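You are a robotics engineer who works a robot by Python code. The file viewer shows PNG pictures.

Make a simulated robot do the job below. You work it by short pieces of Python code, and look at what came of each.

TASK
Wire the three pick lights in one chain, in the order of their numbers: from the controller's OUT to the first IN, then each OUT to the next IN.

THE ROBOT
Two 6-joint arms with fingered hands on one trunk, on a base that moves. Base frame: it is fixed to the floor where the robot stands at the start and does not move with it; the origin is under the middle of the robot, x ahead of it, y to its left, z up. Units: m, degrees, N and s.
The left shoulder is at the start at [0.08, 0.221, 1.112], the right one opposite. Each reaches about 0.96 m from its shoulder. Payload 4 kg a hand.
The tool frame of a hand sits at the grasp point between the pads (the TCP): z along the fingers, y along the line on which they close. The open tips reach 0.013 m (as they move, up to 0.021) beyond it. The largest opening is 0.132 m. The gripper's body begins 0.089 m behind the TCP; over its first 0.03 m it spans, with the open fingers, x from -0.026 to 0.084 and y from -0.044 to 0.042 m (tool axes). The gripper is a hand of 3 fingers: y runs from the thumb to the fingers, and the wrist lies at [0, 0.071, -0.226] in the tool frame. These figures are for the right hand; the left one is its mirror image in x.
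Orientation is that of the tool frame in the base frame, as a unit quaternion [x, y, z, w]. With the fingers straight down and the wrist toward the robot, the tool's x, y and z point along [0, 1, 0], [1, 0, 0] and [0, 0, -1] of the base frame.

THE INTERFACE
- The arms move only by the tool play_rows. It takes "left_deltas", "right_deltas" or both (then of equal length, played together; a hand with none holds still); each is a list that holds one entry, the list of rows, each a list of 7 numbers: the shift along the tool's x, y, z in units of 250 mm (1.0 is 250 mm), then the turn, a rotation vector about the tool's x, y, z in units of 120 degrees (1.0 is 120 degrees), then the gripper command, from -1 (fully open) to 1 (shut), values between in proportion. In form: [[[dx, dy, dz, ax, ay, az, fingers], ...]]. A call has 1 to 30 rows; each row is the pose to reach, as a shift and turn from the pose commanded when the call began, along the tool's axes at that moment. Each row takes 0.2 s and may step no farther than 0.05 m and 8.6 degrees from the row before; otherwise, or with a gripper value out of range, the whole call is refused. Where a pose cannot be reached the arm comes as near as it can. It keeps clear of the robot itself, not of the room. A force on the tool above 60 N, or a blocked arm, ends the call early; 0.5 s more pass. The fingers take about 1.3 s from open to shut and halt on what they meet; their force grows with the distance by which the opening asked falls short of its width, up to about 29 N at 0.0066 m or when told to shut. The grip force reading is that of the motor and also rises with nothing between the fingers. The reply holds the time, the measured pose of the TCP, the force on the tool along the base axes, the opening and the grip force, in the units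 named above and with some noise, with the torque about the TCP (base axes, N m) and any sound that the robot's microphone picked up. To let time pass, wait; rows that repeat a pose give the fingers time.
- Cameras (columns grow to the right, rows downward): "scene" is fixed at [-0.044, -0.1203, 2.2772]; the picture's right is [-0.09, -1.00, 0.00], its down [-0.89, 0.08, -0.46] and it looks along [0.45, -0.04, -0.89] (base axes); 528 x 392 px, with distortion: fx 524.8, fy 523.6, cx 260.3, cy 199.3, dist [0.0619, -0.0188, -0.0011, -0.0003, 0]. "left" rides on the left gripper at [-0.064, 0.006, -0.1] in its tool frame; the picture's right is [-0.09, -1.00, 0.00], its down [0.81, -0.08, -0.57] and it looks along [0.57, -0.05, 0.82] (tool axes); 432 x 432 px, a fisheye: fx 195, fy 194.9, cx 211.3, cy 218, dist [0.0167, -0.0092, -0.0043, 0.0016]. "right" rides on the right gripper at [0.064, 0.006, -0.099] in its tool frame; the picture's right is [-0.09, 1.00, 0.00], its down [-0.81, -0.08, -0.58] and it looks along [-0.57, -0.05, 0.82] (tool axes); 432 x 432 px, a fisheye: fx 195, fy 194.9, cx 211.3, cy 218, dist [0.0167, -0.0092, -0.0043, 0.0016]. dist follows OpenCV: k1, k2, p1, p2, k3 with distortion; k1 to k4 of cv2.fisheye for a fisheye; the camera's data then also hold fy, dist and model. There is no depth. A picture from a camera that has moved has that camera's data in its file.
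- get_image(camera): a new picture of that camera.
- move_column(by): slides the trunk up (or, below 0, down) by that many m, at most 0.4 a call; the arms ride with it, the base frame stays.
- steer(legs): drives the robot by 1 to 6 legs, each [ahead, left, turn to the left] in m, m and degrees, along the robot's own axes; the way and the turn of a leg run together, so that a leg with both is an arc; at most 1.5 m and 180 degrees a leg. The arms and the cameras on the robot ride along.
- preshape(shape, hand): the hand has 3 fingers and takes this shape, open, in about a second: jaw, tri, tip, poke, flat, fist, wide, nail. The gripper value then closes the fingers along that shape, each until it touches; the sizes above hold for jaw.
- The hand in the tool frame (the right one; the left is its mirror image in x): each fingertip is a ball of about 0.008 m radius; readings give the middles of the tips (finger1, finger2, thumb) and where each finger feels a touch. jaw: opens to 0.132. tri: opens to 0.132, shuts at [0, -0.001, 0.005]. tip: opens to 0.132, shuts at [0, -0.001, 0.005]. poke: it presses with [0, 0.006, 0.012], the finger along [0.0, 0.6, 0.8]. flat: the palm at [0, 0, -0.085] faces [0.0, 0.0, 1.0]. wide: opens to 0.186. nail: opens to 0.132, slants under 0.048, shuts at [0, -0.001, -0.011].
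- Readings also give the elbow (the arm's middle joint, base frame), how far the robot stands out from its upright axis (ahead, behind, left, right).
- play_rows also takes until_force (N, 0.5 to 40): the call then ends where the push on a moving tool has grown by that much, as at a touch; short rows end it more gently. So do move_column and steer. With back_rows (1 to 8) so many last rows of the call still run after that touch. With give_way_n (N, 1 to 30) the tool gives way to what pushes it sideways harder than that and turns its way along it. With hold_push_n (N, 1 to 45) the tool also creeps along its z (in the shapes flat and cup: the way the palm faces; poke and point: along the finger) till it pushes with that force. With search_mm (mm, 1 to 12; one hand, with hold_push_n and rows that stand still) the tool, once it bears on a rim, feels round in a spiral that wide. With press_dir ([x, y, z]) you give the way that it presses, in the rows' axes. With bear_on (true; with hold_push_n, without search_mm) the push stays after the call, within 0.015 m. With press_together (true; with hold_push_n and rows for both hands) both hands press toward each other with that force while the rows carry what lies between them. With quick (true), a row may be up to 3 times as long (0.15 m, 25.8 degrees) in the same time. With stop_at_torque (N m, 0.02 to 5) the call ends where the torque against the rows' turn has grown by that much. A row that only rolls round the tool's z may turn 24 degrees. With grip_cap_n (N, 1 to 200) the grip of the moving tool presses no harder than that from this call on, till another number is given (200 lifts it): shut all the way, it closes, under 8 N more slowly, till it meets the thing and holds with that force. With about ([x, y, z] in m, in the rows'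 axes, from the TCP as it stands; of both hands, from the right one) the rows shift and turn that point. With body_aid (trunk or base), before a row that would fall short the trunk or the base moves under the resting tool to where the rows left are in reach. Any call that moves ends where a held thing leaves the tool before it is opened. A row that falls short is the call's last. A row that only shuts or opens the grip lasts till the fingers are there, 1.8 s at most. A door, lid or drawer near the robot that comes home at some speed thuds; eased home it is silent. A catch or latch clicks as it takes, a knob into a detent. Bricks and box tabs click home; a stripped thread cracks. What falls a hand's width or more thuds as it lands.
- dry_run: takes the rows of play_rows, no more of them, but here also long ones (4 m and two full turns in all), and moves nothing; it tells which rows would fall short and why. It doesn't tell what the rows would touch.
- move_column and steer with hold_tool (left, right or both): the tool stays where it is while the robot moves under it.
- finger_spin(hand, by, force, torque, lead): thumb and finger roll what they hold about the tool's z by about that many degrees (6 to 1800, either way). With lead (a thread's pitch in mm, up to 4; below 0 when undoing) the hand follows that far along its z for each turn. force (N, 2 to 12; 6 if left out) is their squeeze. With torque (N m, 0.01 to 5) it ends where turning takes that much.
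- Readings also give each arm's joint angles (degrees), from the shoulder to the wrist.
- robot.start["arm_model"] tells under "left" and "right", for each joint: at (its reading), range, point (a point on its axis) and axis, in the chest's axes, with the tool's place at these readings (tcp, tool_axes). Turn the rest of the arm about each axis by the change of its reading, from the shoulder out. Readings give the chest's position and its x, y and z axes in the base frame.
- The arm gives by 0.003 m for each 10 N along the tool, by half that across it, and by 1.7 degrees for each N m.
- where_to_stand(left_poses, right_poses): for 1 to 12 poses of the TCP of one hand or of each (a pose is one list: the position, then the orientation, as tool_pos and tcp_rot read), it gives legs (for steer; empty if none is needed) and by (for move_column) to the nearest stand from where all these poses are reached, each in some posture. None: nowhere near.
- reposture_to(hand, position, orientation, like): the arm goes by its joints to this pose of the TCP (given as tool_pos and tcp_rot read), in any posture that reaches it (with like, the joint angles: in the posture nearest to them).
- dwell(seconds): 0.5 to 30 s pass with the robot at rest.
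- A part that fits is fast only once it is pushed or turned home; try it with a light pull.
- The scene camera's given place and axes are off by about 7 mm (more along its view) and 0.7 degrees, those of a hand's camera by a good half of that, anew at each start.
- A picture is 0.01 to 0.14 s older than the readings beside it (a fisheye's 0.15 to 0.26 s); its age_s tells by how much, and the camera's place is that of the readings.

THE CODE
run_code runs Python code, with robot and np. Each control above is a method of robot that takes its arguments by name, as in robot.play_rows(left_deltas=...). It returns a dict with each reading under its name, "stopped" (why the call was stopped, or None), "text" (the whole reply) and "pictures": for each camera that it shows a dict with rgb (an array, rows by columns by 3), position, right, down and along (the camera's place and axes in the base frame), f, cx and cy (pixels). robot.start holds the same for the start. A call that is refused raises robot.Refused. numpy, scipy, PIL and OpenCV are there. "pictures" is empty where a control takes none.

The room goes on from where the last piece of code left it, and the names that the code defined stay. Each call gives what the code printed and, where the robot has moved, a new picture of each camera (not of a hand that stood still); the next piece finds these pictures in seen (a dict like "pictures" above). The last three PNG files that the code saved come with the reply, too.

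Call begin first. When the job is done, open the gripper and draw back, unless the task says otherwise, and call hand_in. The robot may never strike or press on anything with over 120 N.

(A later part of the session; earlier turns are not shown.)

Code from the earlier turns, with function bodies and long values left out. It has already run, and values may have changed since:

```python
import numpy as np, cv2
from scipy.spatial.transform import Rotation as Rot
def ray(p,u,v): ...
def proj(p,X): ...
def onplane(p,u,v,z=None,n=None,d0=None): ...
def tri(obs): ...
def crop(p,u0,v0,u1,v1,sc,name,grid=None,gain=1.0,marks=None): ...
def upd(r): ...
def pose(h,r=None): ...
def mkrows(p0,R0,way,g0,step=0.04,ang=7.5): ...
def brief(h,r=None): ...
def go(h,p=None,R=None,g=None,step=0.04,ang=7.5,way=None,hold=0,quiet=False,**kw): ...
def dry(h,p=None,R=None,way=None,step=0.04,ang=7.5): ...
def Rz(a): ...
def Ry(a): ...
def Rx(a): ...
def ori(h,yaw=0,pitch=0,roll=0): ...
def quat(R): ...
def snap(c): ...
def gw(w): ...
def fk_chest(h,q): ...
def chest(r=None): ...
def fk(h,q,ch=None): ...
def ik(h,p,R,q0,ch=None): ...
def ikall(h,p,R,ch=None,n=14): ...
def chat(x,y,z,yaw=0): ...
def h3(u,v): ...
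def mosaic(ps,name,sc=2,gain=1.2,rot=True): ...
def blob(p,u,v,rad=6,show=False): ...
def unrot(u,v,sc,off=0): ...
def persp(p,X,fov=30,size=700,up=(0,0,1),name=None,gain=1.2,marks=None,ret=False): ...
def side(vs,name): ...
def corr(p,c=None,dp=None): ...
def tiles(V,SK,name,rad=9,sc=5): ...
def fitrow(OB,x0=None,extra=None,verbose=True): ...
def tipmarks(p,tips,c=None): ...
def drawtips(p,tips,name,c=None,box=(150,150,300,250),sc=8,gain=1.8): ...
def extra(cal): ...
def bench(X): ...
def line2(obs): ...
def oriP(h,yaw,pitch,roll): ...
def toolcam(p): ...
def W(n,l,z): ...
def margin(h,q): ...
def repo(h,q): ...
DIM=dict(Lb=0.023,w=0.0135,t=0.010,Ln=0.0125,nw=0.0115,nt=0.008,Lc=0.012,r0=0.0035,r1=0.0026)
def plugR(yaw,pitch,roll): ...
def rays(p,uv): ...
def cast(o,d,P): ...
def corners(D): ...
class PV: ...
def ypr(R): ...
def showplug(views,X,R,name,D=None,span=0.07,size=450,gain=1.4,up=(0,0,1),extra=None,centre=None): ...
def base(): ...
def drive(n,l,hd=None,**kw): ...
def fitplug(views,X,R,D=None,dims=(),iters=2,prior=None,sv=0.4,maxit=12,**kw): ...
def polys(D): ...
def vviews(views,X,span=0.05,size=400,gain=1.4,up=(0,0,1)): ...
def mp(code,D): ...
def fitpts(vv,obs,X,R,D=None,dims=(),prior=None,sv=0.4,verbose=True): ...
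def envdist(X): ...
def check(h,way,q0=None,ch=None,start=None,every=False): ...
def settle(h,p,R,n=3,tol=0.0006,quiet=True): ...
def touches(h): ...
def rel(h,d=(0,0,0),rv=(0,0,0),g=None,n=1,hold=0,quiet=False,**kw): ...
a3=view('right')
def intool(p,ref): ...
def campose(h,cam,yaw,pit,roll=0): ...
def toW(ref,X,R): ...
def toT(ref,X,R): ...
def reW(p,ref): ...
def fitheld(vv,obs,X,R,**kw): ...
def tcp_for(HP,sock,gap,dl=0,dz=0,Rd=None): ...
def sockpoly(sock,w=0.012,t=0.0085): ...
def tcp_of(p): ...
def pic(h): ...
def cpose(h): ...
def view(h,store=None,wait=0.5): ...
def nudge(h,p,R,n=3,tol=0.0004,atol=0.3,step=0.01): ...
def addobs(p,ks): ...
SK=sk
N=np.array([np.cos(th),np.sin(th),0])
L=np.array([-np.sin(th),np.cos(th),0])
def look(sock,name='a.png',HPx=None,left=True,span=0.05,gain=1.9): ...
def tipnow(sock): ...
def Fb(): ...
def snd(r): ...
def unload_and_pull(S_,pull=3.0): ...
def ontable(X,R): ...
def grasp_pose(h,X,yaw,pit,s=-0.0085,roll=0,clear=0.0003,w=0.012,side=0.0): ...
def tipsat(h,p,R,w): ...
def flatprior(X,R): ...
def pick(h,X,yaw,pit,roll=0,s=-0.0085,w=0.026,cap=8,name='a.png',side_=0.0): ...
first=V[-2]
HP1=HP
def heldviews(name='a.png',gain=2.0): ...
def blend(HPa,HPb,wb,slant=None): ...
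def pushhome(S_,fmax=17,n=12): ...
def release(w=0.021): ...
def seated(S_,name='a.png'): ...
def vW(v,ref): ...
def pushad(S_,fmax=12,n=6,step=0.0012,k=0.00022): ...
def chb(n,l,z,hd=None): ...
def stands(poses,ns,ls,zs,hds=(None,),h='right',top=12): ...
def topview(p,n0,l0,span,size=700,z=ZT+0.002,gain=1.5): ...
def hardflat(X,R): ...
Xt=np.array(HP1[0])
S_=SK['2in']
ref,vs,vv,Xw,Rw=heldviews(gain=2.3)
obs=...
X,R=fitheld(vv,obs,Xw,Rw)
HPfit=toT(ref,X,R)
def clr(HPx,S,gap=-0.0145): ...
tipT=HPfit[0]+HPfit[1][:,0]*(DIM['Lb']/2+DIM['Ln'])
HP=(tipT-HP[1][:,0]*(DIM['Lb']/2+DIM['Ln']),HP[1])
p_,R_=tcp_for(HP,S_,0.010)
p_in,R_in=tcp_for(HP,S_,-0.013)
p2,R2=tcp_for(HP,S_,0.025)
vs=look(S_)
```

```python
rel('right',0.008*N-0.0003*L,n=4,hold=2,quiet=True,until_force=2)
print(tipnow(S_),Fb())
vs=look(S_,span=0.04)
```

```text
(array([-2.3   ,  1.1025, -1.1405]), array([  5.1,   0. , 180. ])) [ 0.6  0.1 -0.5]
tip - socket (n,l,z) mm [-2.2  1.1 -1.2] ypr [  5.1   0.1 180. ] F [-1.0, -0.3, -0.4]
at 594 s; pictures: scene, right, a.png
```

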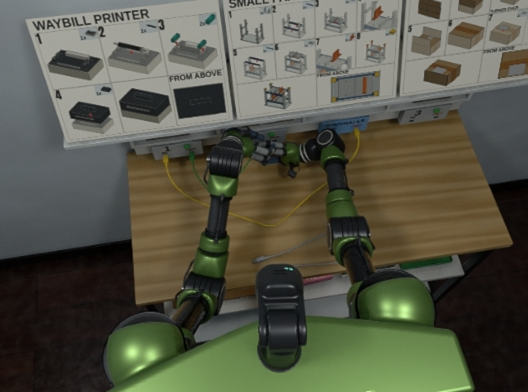

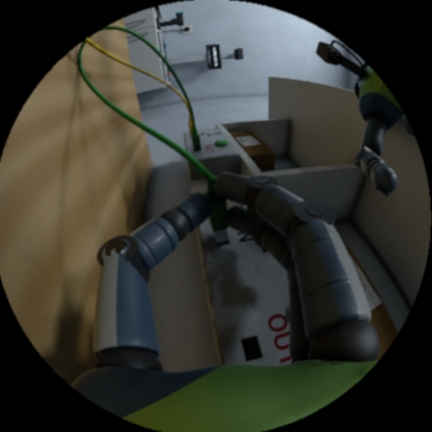

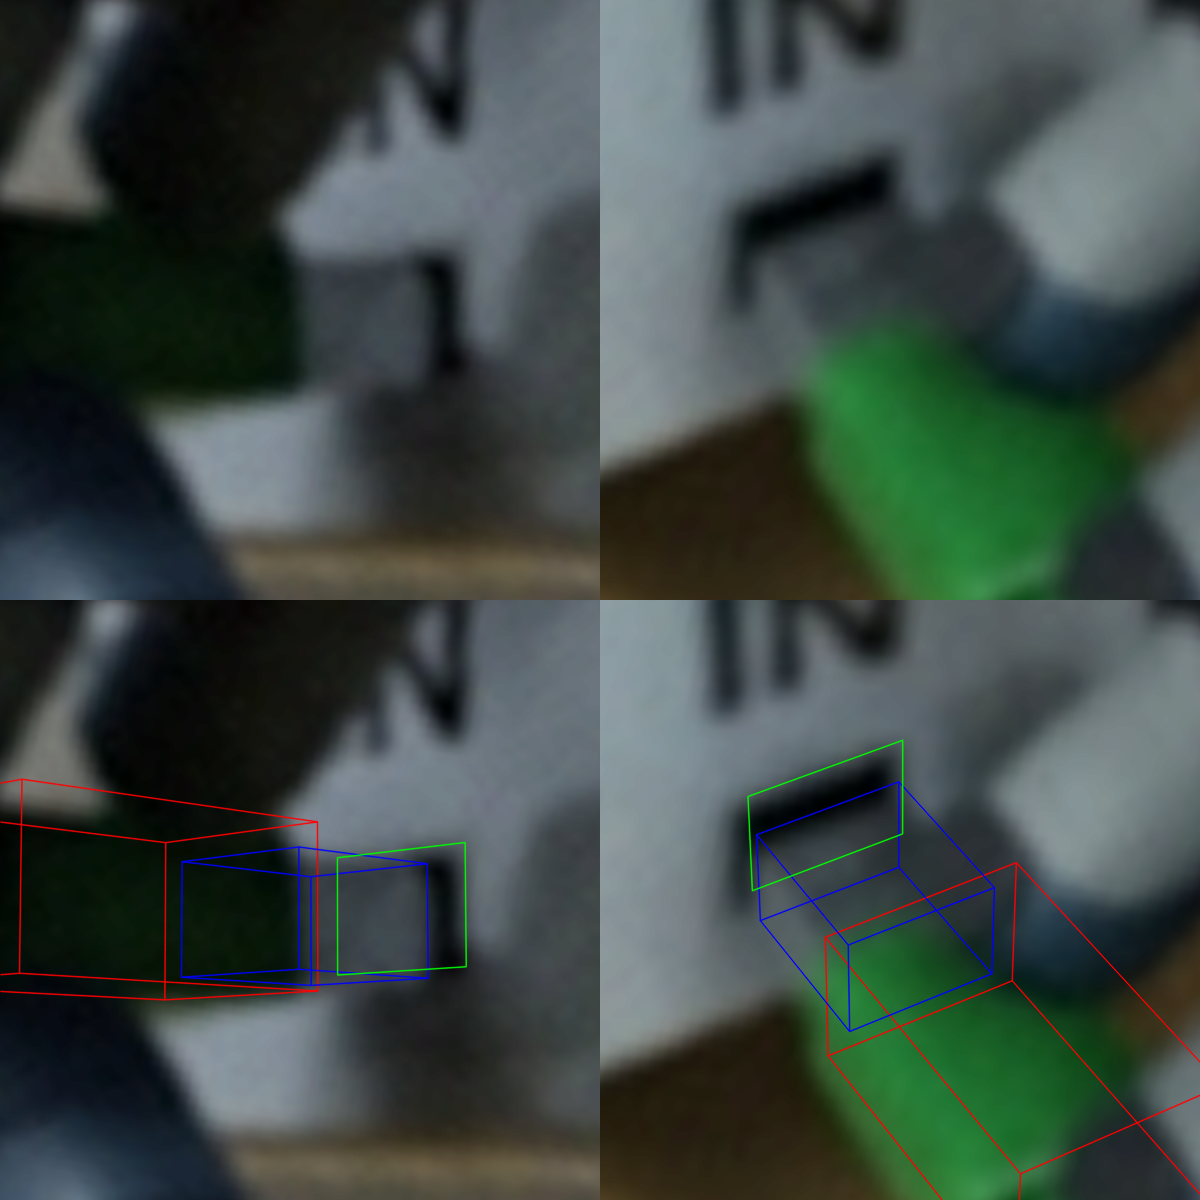

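```python
rel('right',[0,0,0.0003],hold=1,quiet=True)
for i in range(3):
    r=rel('right',0.0018*N,n=2,hold=2,quiet=True,until_force=4); print(np.round(tipnow(S_)[0],1),Fb(),r['right_ft_torque'],r['right_finger_force'],r['stopped']); snd(r)
    if r['stopped'] or Fb()[0]<-4: break
pushad(S_,fmax=10,n=2); touches('right')
vs=look(S_,span=0.04)
side(vviews(vs,SK['2out']+0.02*L+[0,0,0.03],0.12,600,1.9),'b.png')
```

```text
[-0.3  0.3 -0.6] [-0.9 -0.2 -0.5] [-0.03, -0.01, 0.0] 12.0 None
[1.3 0.6 1.4] [0.7 0.7 0.8] [0.03, 0.0, -0.01] 12.2 None
[ 2.5  0.2 -1.1] [-3.4 -0.4  1.8] [0.02, -0.04, 0.03] 17.2 None
[ 2.6  0.2 -0.9] [5.3 0.1 0. ] [-5.7 -0.7  0.7] [0.02, 0.01, 0.03] 17.2 None
[3.3 1.  0.3] [5.3 0.  0.1] [-5.3 -0.3  1. ] [0.02, 0.01, 0.0] 17.0 None
{'right_gripper_width': 0.0074, 'right_finger_force': 17.0, 'right_fingertips': [[0.011, 0.0055, 0.0047], [-0.0125, 0.0112, 0.005], [0.0, -0.0131, 0.0032]], 'right_touch': [[0.0112, 0.0005, 0.007], [-0.0126, 0.0065, 0.0041], [0.0002, -0.007, 0.0032]]} {}
tip - socket (n,l,z) mm [3.3 1.  0.3] ypr [5.3 0.  0.1] F [-5.7, -1.4, 0.0]
at 601 s; pictures: scene, right, a.png, b.png
```

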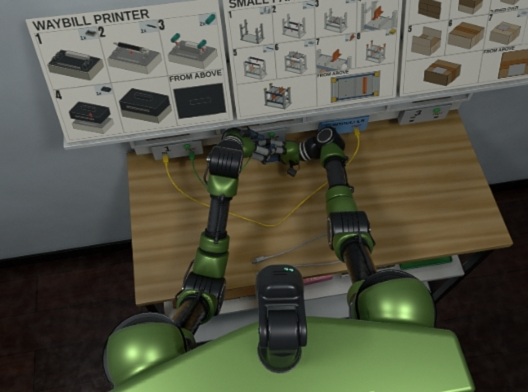

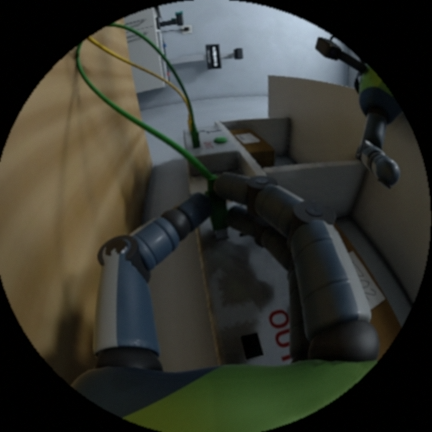

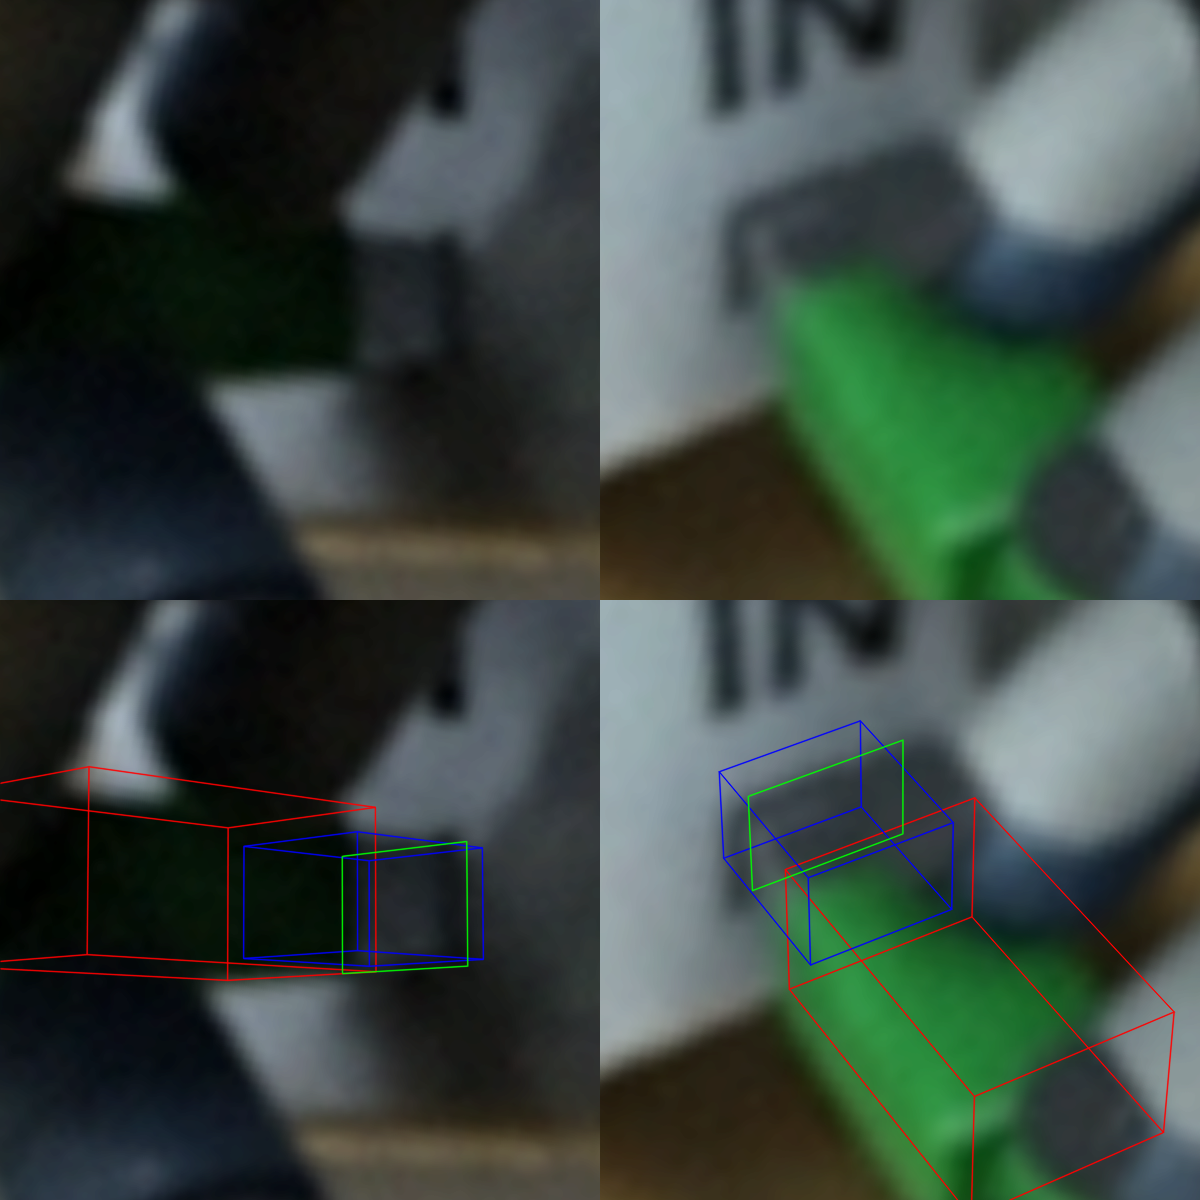

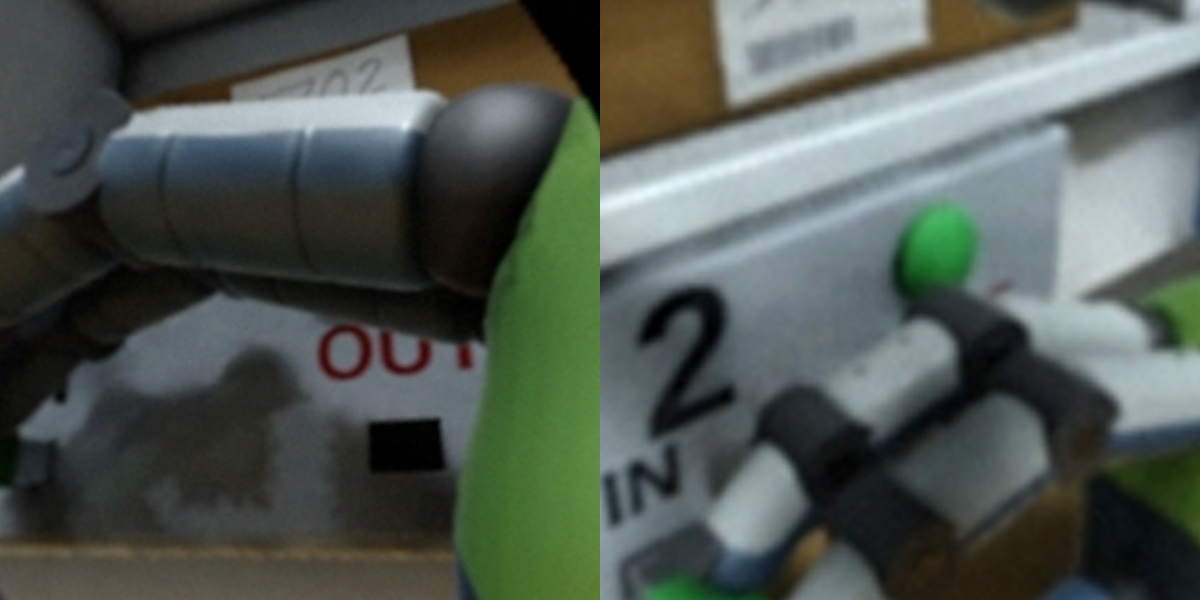

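```python
v1=vs[1]; plo,Rlo=pose('left')
pc,Rc=campose('left',W(-0.072,0.415,1.02),-85,45)
print(bench(pc),[np.round(bench(pc+Rc@t),3) for t in ([0,-.052,-.04],[0,.055,-.04],[0,.071,-.226],[-.084,0,-.1],[-.026,-.044,-.1],[.028,-.044,-.13])])
check('left',[(pc,Rc,None)])
```

```text
[-0.0661  0.299   0.9945] [array([-0.014,  0.327,  1.023]), array([-0.121,  0.327,  1.023]), array([-0.137,  0.459,  1.154]), array([-0.066,  0.429,  1.006]), array([-0.022,  0.388,  1.047]), array([-0.022,  0.371,  1.106])]
rows 4 end q [ -17.   40.   85.   21.  -71. -144.] margin 28.406 @3; ikerr -0.000 @3; jump -6.990 @3; wrist 0.022 ledge@3; elbow 0.188 table@0; fore 0.126 ledge@3; tcp 0.066 face@3; cam 0.046 face@3;
at 601 s; pictures: none, as the robot has not moved
```

```python
vb=vviews(vs,SK['2out']+0.02*L+[0,0,0.03],0.12,600,1.9)
res=tri([(vb[0],88,152),(vb[1],488,437)]); print(res)
Kn=res[0] if isinstance(res,tuple) else res
p0,R0=cpose('right'); kt=R0.T@(Kn-p0); print('tool',kt)
kf=kt*[-1,1,1]; print('front knuckle',bench(p0+R0@kf),'button',bench(SK['2out']+0.010*L+[0,0,0.038]))
```

```text
(array([ 0.8027, -0.2055,  0.9235]), [0.0009968562888917857, 0.0009968562888917117])
tool [ 0.0191  0.0365 -0.0409]
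front knuckle [-0.0163  0.2848  0.9231] button [-0.      0.2701  0.9319]
at 601 s; pictures: none, as the robot has not moved
```

```python
pushad(S_,fmax=10,n=3); touches('right')
f=Fb()[0]; rel('right',-N*max(0,-f)*0.00030,n=3,hold=3,quiet=True); print('unloaded',tipnow(S_)[0],Fb())
for i in range(3):
    if Fb()[0]>-1.2: break
    rel('right',-0.0006*N,hold=3,quiet=True); print(tipnow(S_)[0],Fb())
vs=look(S_,span=0.05)
```

```text
[ 5.3  0.2 -0.1] [  5.2   0.1 180. ] [-5.4 -0.8  0.7] [0.07, 0.03, 0.03] 16.5 None
[ 6.6 -0.6  0. ] [ 5.3 -0.1  0. ] [-6.7 -0.1  0. ] [0.08, 0.01, 0.03] 16.8 None
[7.2 0.4 0.2] [ 5.4 -0.1  0.1] [-9.4 -1.1  0.3] [0.06, 0.0, 0.05] 16.9 None
{'right_gripper_width': 0.0073, 'right_finger_force': 16.9, 'right_fingertips': [[0.011, 0.0055, 0.0047], [-0.0125, 0.0112, 0.005], [0.0, -0.0131, 0.0032]], 'right_touch': [[0.0115, 0.0017, 0.0067], [-0.0121, 0.0059, 0.0034], [0.0, -0.0068, 0.0047]]} {}
unloaded [ 6.6631 -0.5685  0.4572] [-2.9 -1.   0. ]
[7.1134 0.5814 2.2994] [ 0.9 -0.7 -0.5]
tip - socket (n,l,z) mm [7.  0.8 2.4] ypr [  5.  -0. 180.] F [2.4, 1.0, -1.4]
at 608 s; pictures: scene, a.png
```

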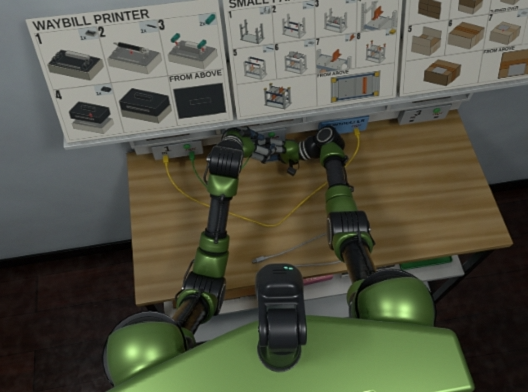

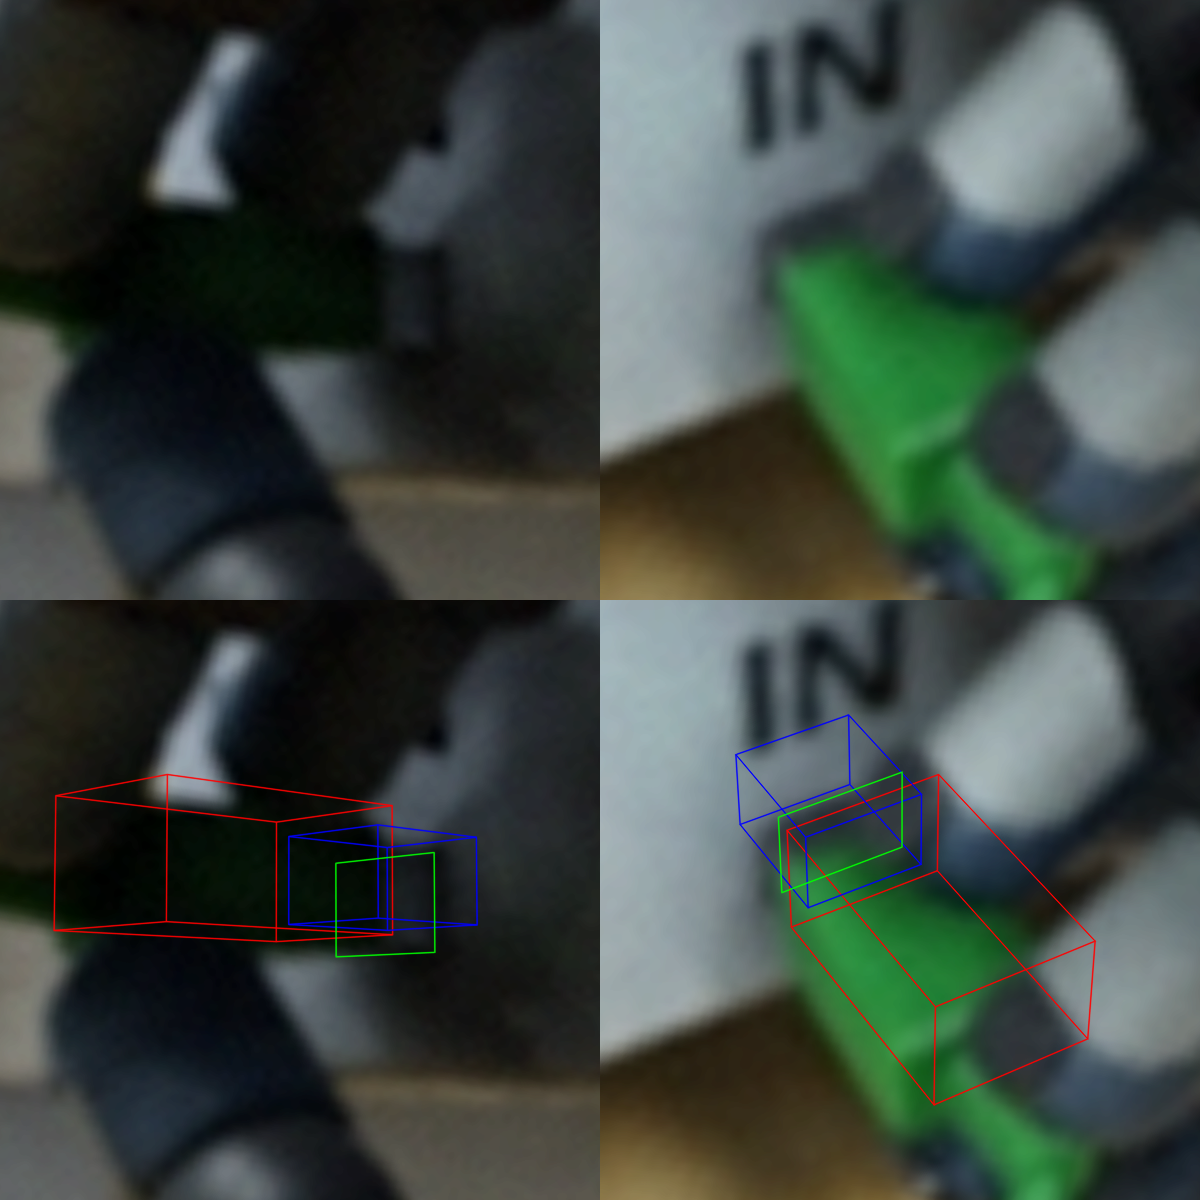

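```python
rel('right',0.0004*N,hold=2,quiet=True); print(Fb())
r=rel('right',g=gw(0.020),hold=2); snd(r); touches('right')
b1=view('right'); l1=pic('left')
def regrip_move(HPa,HPb):
    p0,R0=pose('right'); Rt=HPa[1]@HPb[1].T; t=HPa[0]-Rt@HPb[0]
    d=R0@t; rv=np.degrees(R0@Rot.from_matrix(Rt).as_rotvec()); print('shift n,l,z mm',np.round([d@N*1e3,d@L*1e3,d[2]*1e3],1),'rot',np.round([rv@N,rv@L,rv[2]],1))
    return d,rv
HPn=(np.array([-0.0098,0.0,0.0087]),blend(HP1,HP1,0,slant=13)[1])
d,rv=regrip_move(HP,HPn)
print(clr(HPn,S_,-0.014))
p0,R0=pose('right'); check('right',[(p0+d,Rot.from_rotvec(np.radians(rv)).as_matrix()@R0,None)])
side(vviews([corr(b1),corr(l1)],S_-0.015*N,0.07,600,2.2),'a.png')
```

```text
[ 1.1  0.3 -0.2]
right t 610.8 pos [0.8242, -0.159, 0.8939] q [0.015, 0.653, 0.757, 0.009] F [-0.5, 0.5, 0.4] T [-0.01, 0.0, -0.01] w 0.0207 gf 0.1 J [7.5, 46.0, 0.0, 35.4, 58.7, -85.7, -97.0] stopped: None
{'right_gripper_width': 0.0207, 'right_finger_force': 0.1, 'right_fingertips': [[0.0124, 0.0176, 0.0046], [-0.0127, 0.0189, 0.006], [0.0, -0.0191, 0.0045]]} {}
shift n,l,z mm [-2.2  2.1 -0.7] rot [-2.6 -3.5 -6.5]
{'tip': [-1, 332, 906], 'f30': [-8, 297, 920], 'f60': [-15, 266, 927], 'f90': [-20, 238, 923], 'body': [-25, 194, 878], 'wrist': [-78, 108, 937]}
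rows 2 end q [  7.  38.  52.  56. -82. -89.] margin 31.303 @0; ikerr -0.000 @1; jump -8.227 @0; wrist 0.072 face@0; elbow 0.200 table@1; fore 0.158 table@1; tcp 0.030 face@0; cam 0.073 table@1;
at 611 s; pictures: scene, right, a.png
```

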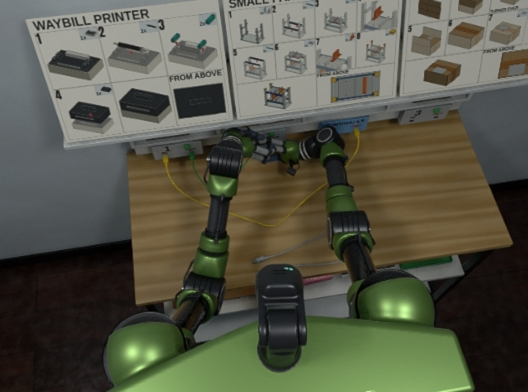

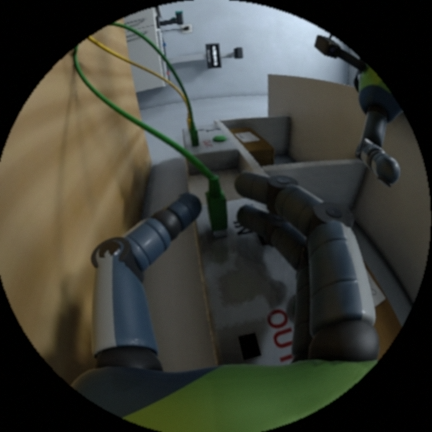

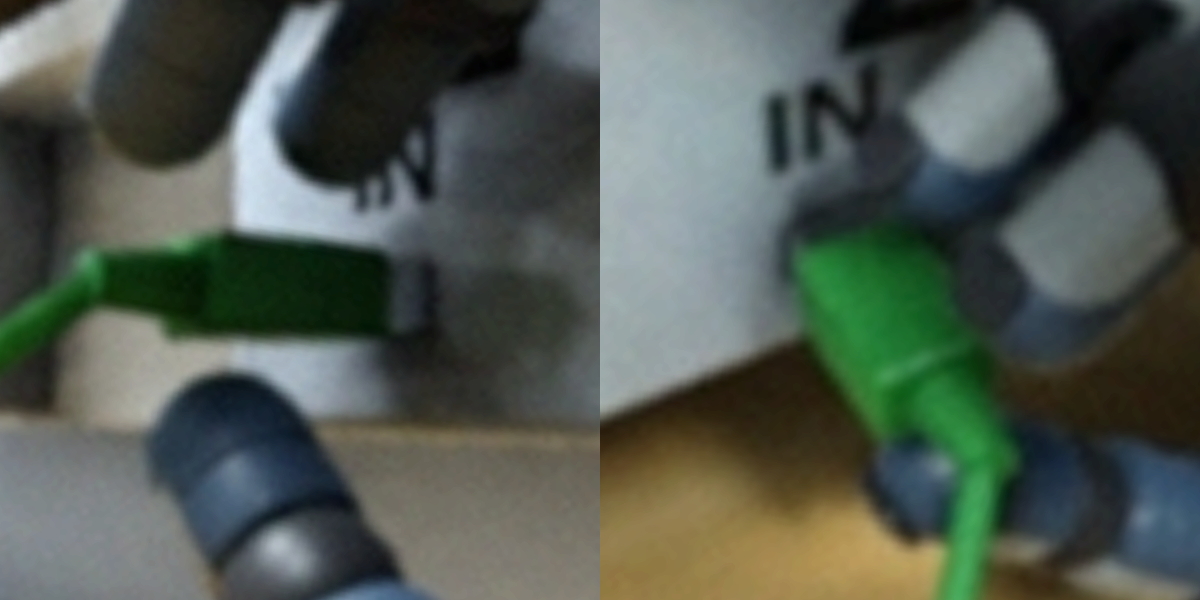

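```python
r=rel('right',d,rv,n=5,hold=2,until_force=3); touches('right')
b2=view('right'); l2=pic('left')
Xn,Rn=toW(b2['tcp'],*HPn)
showplug([corr(b2),corr(l2)],Xn,Rn,'a.png',span=0.06,size=500,gain=2.4)
side(vviews([toolcam(first),toolcam(b2)],Xt,0.06,500,2.4,up=(0,0,-1)),'b.png')
```

```text
right t 613.4 pos [0.8215, -0.1573, 0.8955] q [0.029, 0.664, 0.744, 0.072] F [0.1, 0.3, -0.1] T [0.05, 0.0, -0.04] w 0.0207 gf 0.0 J [7.0, 36.9, 0.0, 53.3, 56.4, -82.6, -88.7] stopped: None
{'right_gripper_width': 0.0207, 'right_finger_force': 0.0, 'right_fingertips': [[0.0124, 0.0176, 0.0046], [-0.0127, 0.0189, 0.006], [0.0, -0.0191, 0.0045]]} {}
at 614 s; pictures: scene, right, a.png, b.png
```

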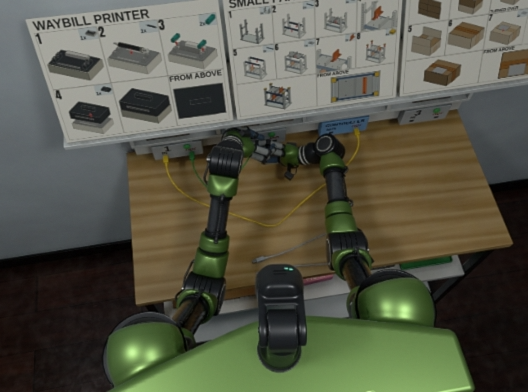

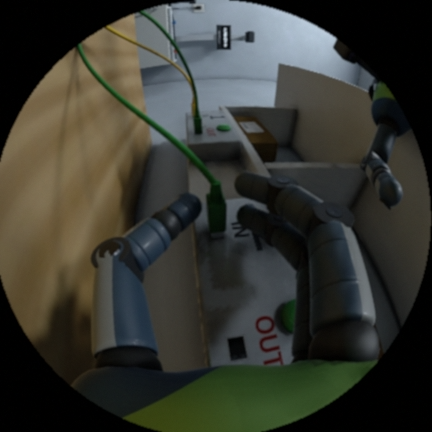

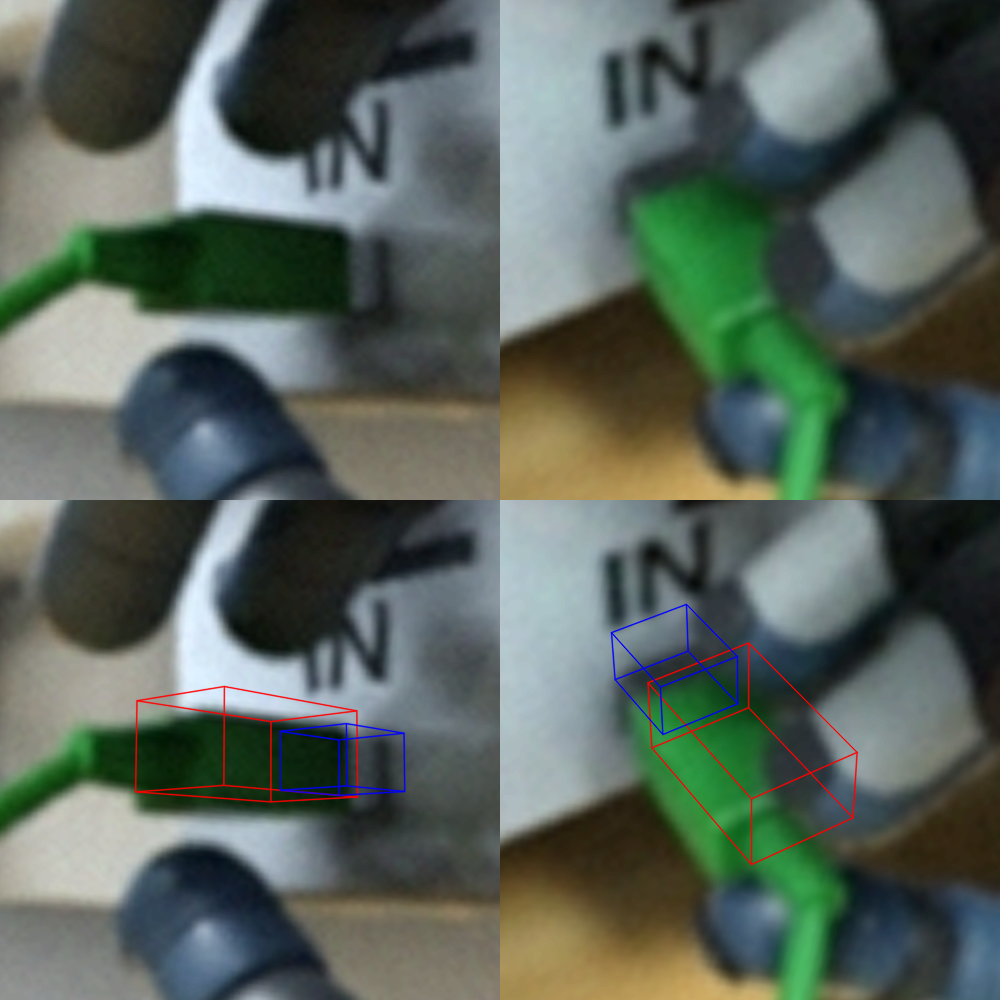

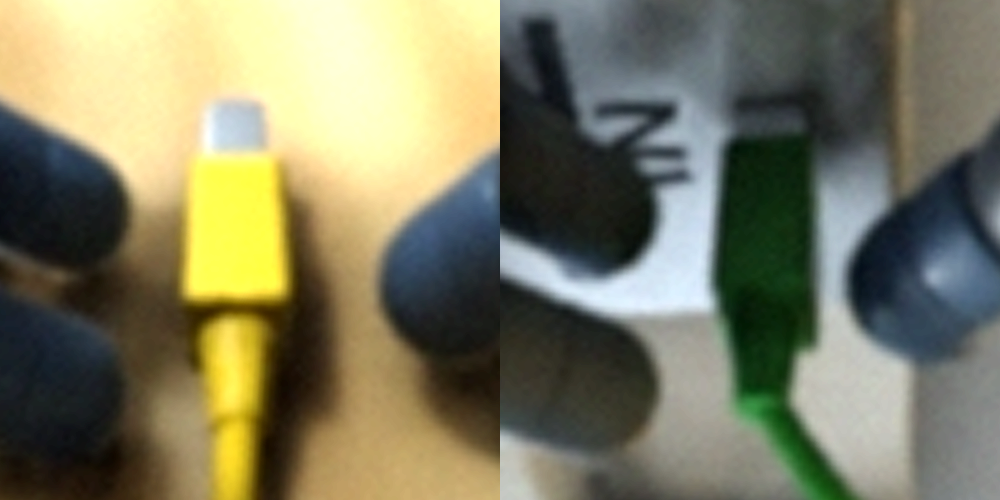

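```python
rel('right',0.0007*N+0.001*L+[0,0,-0.002],n=2,hold=2,quiet=True,until_force=3)
b2=view('right')
r=rel('right',g=1.0,hold=3,grip_cap_n=5); touches('right'); print(Fb())
b3=view('right'); l3=pic('left')
side(vviews([toolcam(a3),toolcam(b2),toolcam(b3)],Xt,0.06,500,2.4,up=(0,0,-1)),'b.png')
Xn,Rn=toW(b3['tcp'],*HPn)
showplug([corr(b3),corr(l3)],Xn,Rn,'a.png',span=0.06,size=500,gain=2.4)
```

```text
right t 616.9 pos [0.8222, -0.1579, 0.8933] q [0.029, 0.664, 0.744, 0.072] F [-0.2, 0.1, 0.2] T [0.02, -0.02, -0.02] w 0.007 gf 4.9 J [7.0, 37.1, 0.0, 52.5, 56.4, -82.3, -89.2] stopped: None
{'right_gripper_width': 0.007, 'right_finger_force': 4.9, 'right_fingertips': [[0.0116, 0.0099, 0.0053], [-0.0119, 0.0124, 0.0048], [-0.0001, -0.0126, 0.0038]], 'right_touch': [[0.0112, 0.0045, 0.0064], [-0.0112, 0.0058, 0.0052], [-0.0003, -0.0057, 0.0048]]} {}
[-0.2  0.1  0.2]
at 617 s; pictures: scene, right, b.png, a.png
```

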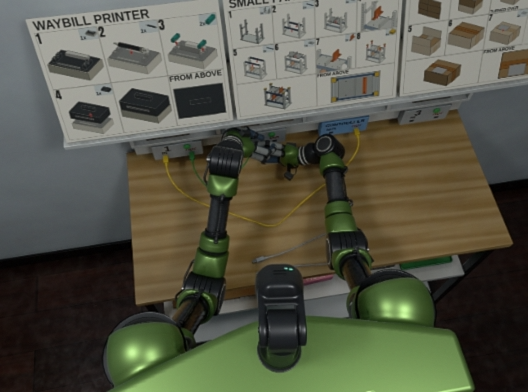

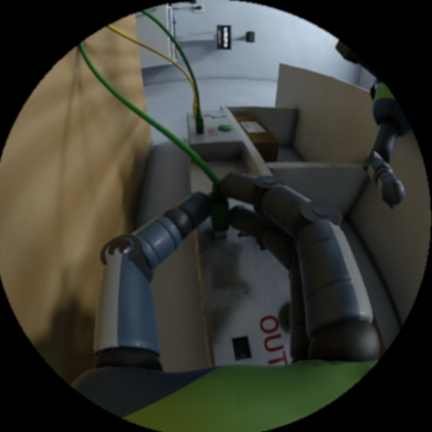

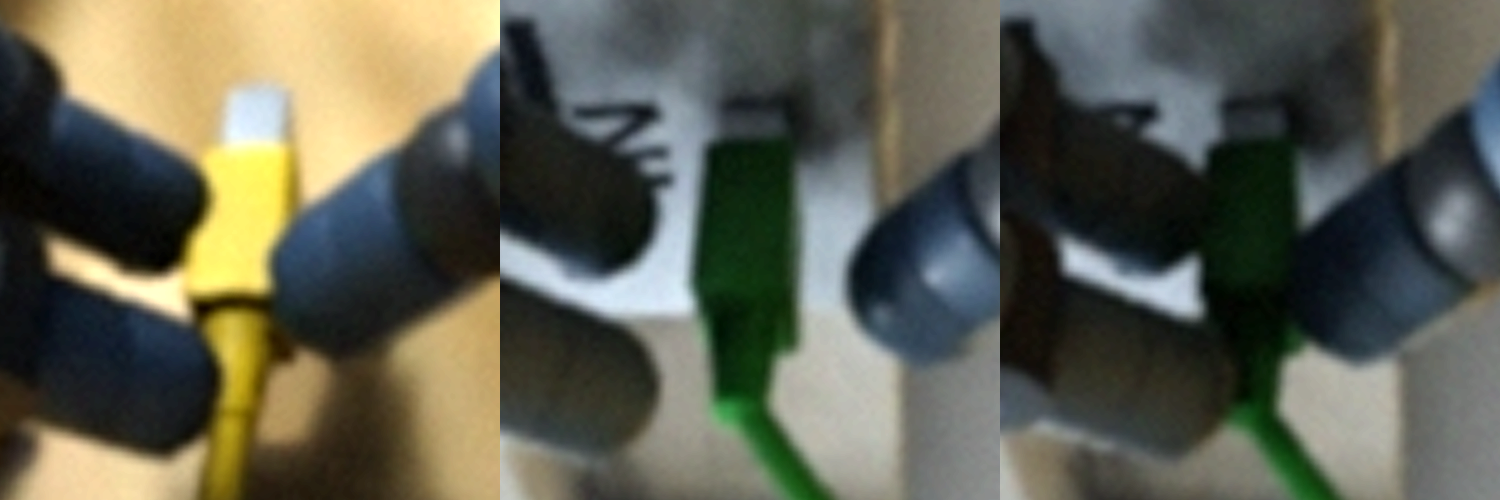

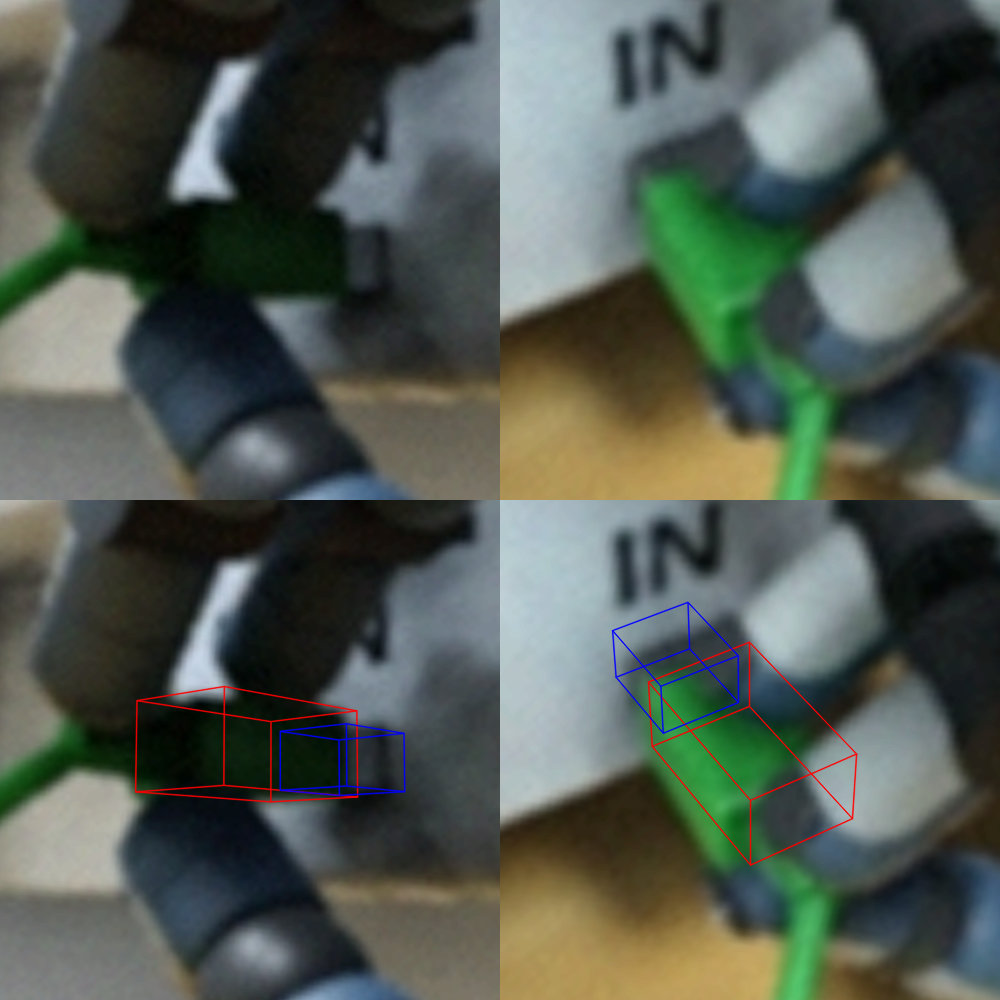

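```python
HP=HPn
r=rel('right',g=1.0,hold=4,grip_cap_n=18); touches('right'); print(Fb(),tipnow(S_))
sn=pushad(S_,fmax=21,n=14); print(sn); touches('right')
vs=look(S_,span=0.05)
side(vviews(vs,SK['2out']+0.02*L+[0,0,0.03],0.12,600,1.9),'b.png')
```

```text
right t 618.4 pos [0.8223, -0.1578, 0.8934] q [0.028, 0.664, 0.744, 0.071] F [-0.1, 1.0, 0.4] T [-0.02, -0.01, 0.01] w 0.0065 gf 18.2 J [7.0, 37.2, 0.0, 52.4, 56.5, -82.3, -89.2] stopped: None
{'right_gripper_width': 0.0065, 'right_finger_force': 18.2, 'right_fingertips': [[0.0119, 0.0097, 0.0054], [-0.012, 0.011, 0.0048], [-0.0012, -0.0108, 0.0028]], 'right_touch': [[0.0112, 0.0042, 0.0061], [-0.0113, 0.0056, 0.0051], [0.0001, -0.0051, 0.0044]]} {}
[-0.   1.   0.4] (array([ 5.6641,  1.4894, -0.1921]), array([ 5.2, -0.1,  0.1]))
[ 5.9  1.8 -0.2] [ 5.3 -0.1  0.1] [-3.7 -0.7 -0.2] [-0.01, 0.02, 0.04] 18.3 None
[ 7.2  0.9 -0.2] [ 5.4 -0.1  0.2] [-6.8 -0.8 -1.5] [0.08, -0.02, 0.01] 17.8 None
[ 6.2 -0.2 -1.1] [ 5.4 -0.2  0.1] [-7.3 -0.5  1. ] [0.04, 0.0, 0.02] 18.0 None
[ 6.6 -0.  -1.4] [ 5.4 -0.1  0.2] [-10.4  -0.6   0.5] [0.06, -0.06, 0.03] 17.7 None
[ 8.   1.7 -1.2] [ 5.5 -0.1  0.2] [-11.9  -0.3   0.9] [0.05, -0.06, 0.07] 17.7 None
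[ 8.3  0.  -0.7] [ 5.7 -0.   0.3] [-13.2  -0.3   2.1] [0.07, -0.08, 0.09] 17.4 None
[ 9.2 -0.5 -0.7] [ 5.7 -0.2  0.3] [-16.1  -1.    0.9] [0.02, -0.01, 0.09] 17.5 None
[11.9 -0.1 -0.8] [ 5.7 -0.3  0.1] [-13.1  -2.8   0.1] [0.02, -0.02, 0.1] 17.9 None
[12.1 -0.2 -0.7] [ 5.7 -0.3  0.1] [-13.8  -0.5  -0.3] [0.01, 0.01, 0.12] 18.0 None
[13.6 -1.3 -1. ] [ 5.7 -0.3  0.2] [-14.4  -0.    0.1] [0.01, -0.02, 0.11] 18.2 None
   >> heard: snap
[13.9 -1.4 -1.1] [ 5.8 -0.3  0.2] [-15.1  -0.9   1.3] [0.02, -0.01, 0.14] 18.3 None
True
{'right_gripper_width': 0.0063, 'right_finger_force': 18.3, 'right_fingertips': [[0.0128, 0.0095, 0.0056], [-0.0121, 0.0117, 0.0054], [-0.0012, -0.0108, 0.0028]], 'right_touch': [[0.0116, 0.0038, 0.0063], [-0.0106, 0.0062, 0.0048], [-0.0006, -0.0055, 0.0042]]} {}
tip - socket (n,l,z) mm [14.  -1.3 -1. ] ypr [ 5.8 -0.3  0.2] F [-16.4, -3.0, 1.2]
at 632 s; pictures: scene, right, a.png, b.png
```

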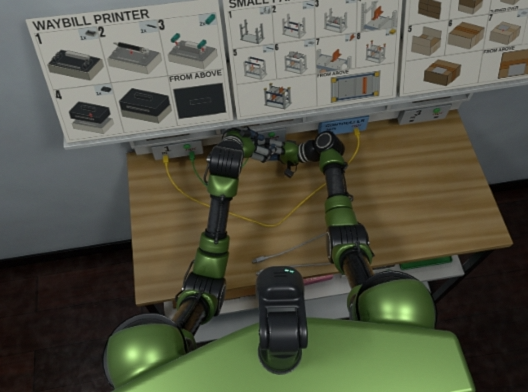

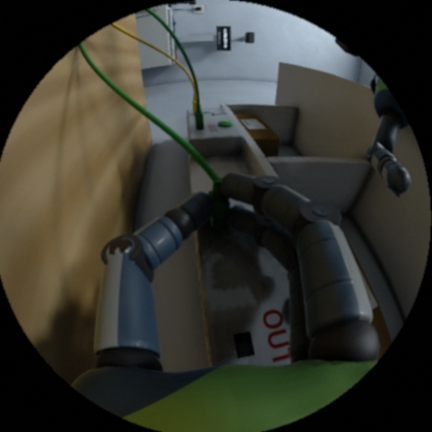

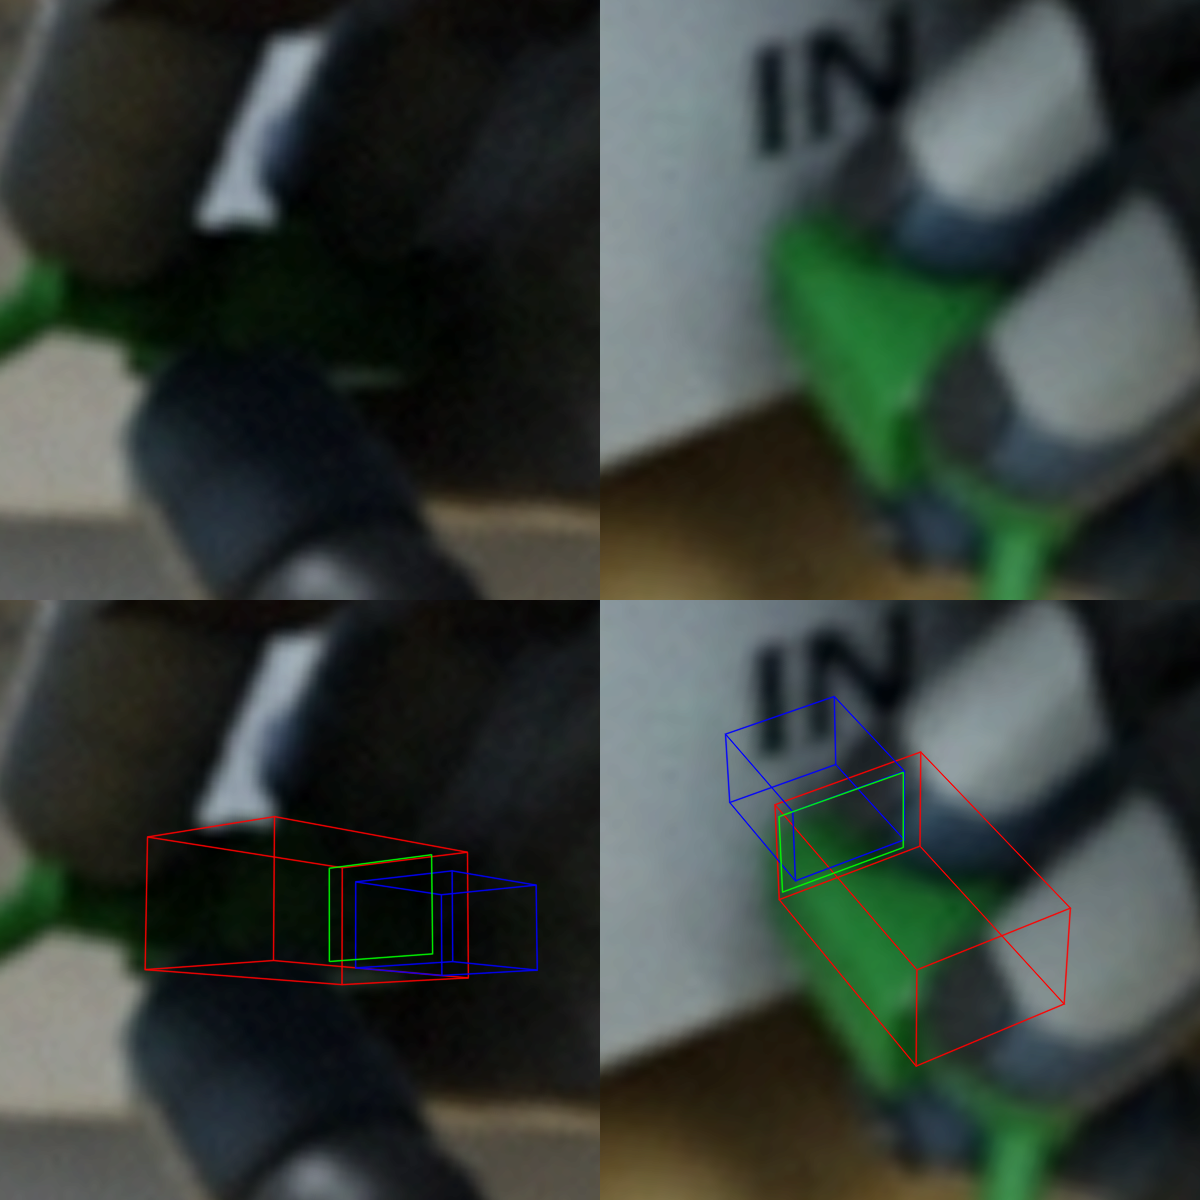

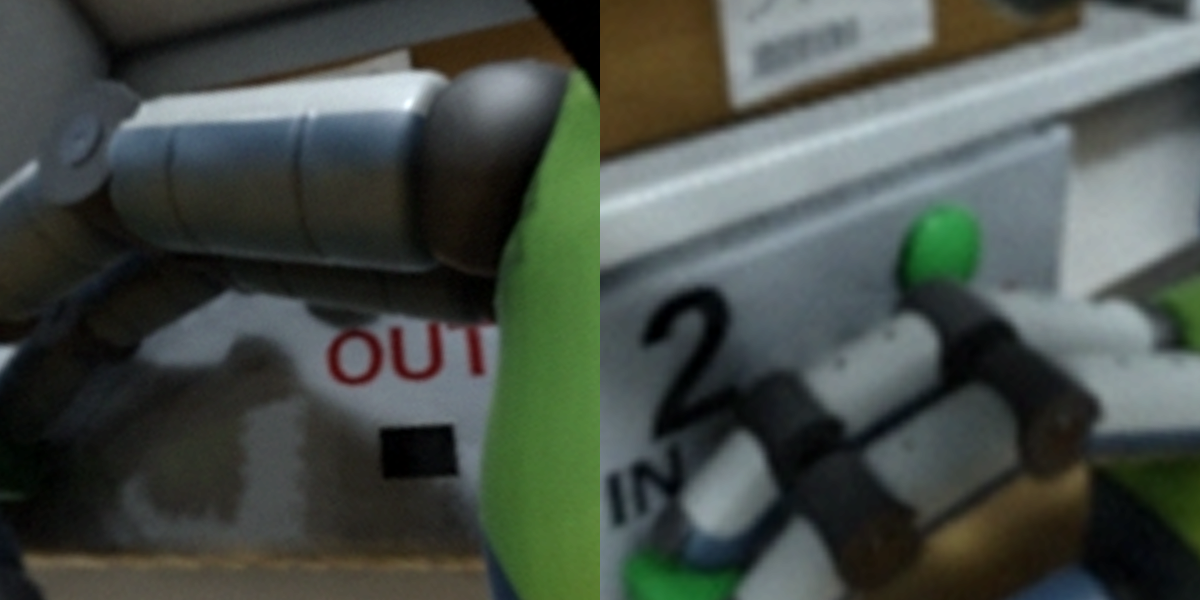

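```python
unload_and_pull(S_)
release()
seated(S_)
```

```text
unloaded [12.7698  0.0604 -0.2465] [-6.4 -0.2 -0.6]
pull [12.8951 -0.8214  0.5263] [-1.6 -0.9  0.2]
pull [12.8839 -0.9284  0.4948] [-0.3  0.3  0.5]
pull [12.6712 -1.1283  0.5788] [1.3 0.6 0. ]
pull [12.5845 -1.1375  0.4819] [ 2.7 -0.  -0.1]
pull [13.2387 -0.7243 -1.0096] [6.5 1.5 1. ]
rest [12.3491 -0.5358 -0.2545] [0.8 1.3 0.2]
[-2.2  1.1  0.4]
right t 641.2 pos [0.8312, -0.1586, 0.8928] q [0.029, 0.665, 0.743, 0.071] F [0.7, 0.3, 0.3] T [-0.01, -0.01, 0.02] w 0.0221 gf 0.0 J [7.0, 39.1, 0.0, 49.1, 56.6, -81.6, -90.4] stopped: None
{'right_gripper_width': 0.0221, 'right_finger_force': 0.0, 'right_fingertips': [[0.012, 0.0183, 0.0051], [-0.0122, 0.0194, 0.0048], [0.0, -0.0199, 0.0038]]} {}
[-0.6 -0.  -0.4] None
[-0.2 -0.8 -0.1] None
at 644 s; pictures: scene, right, a.png
```

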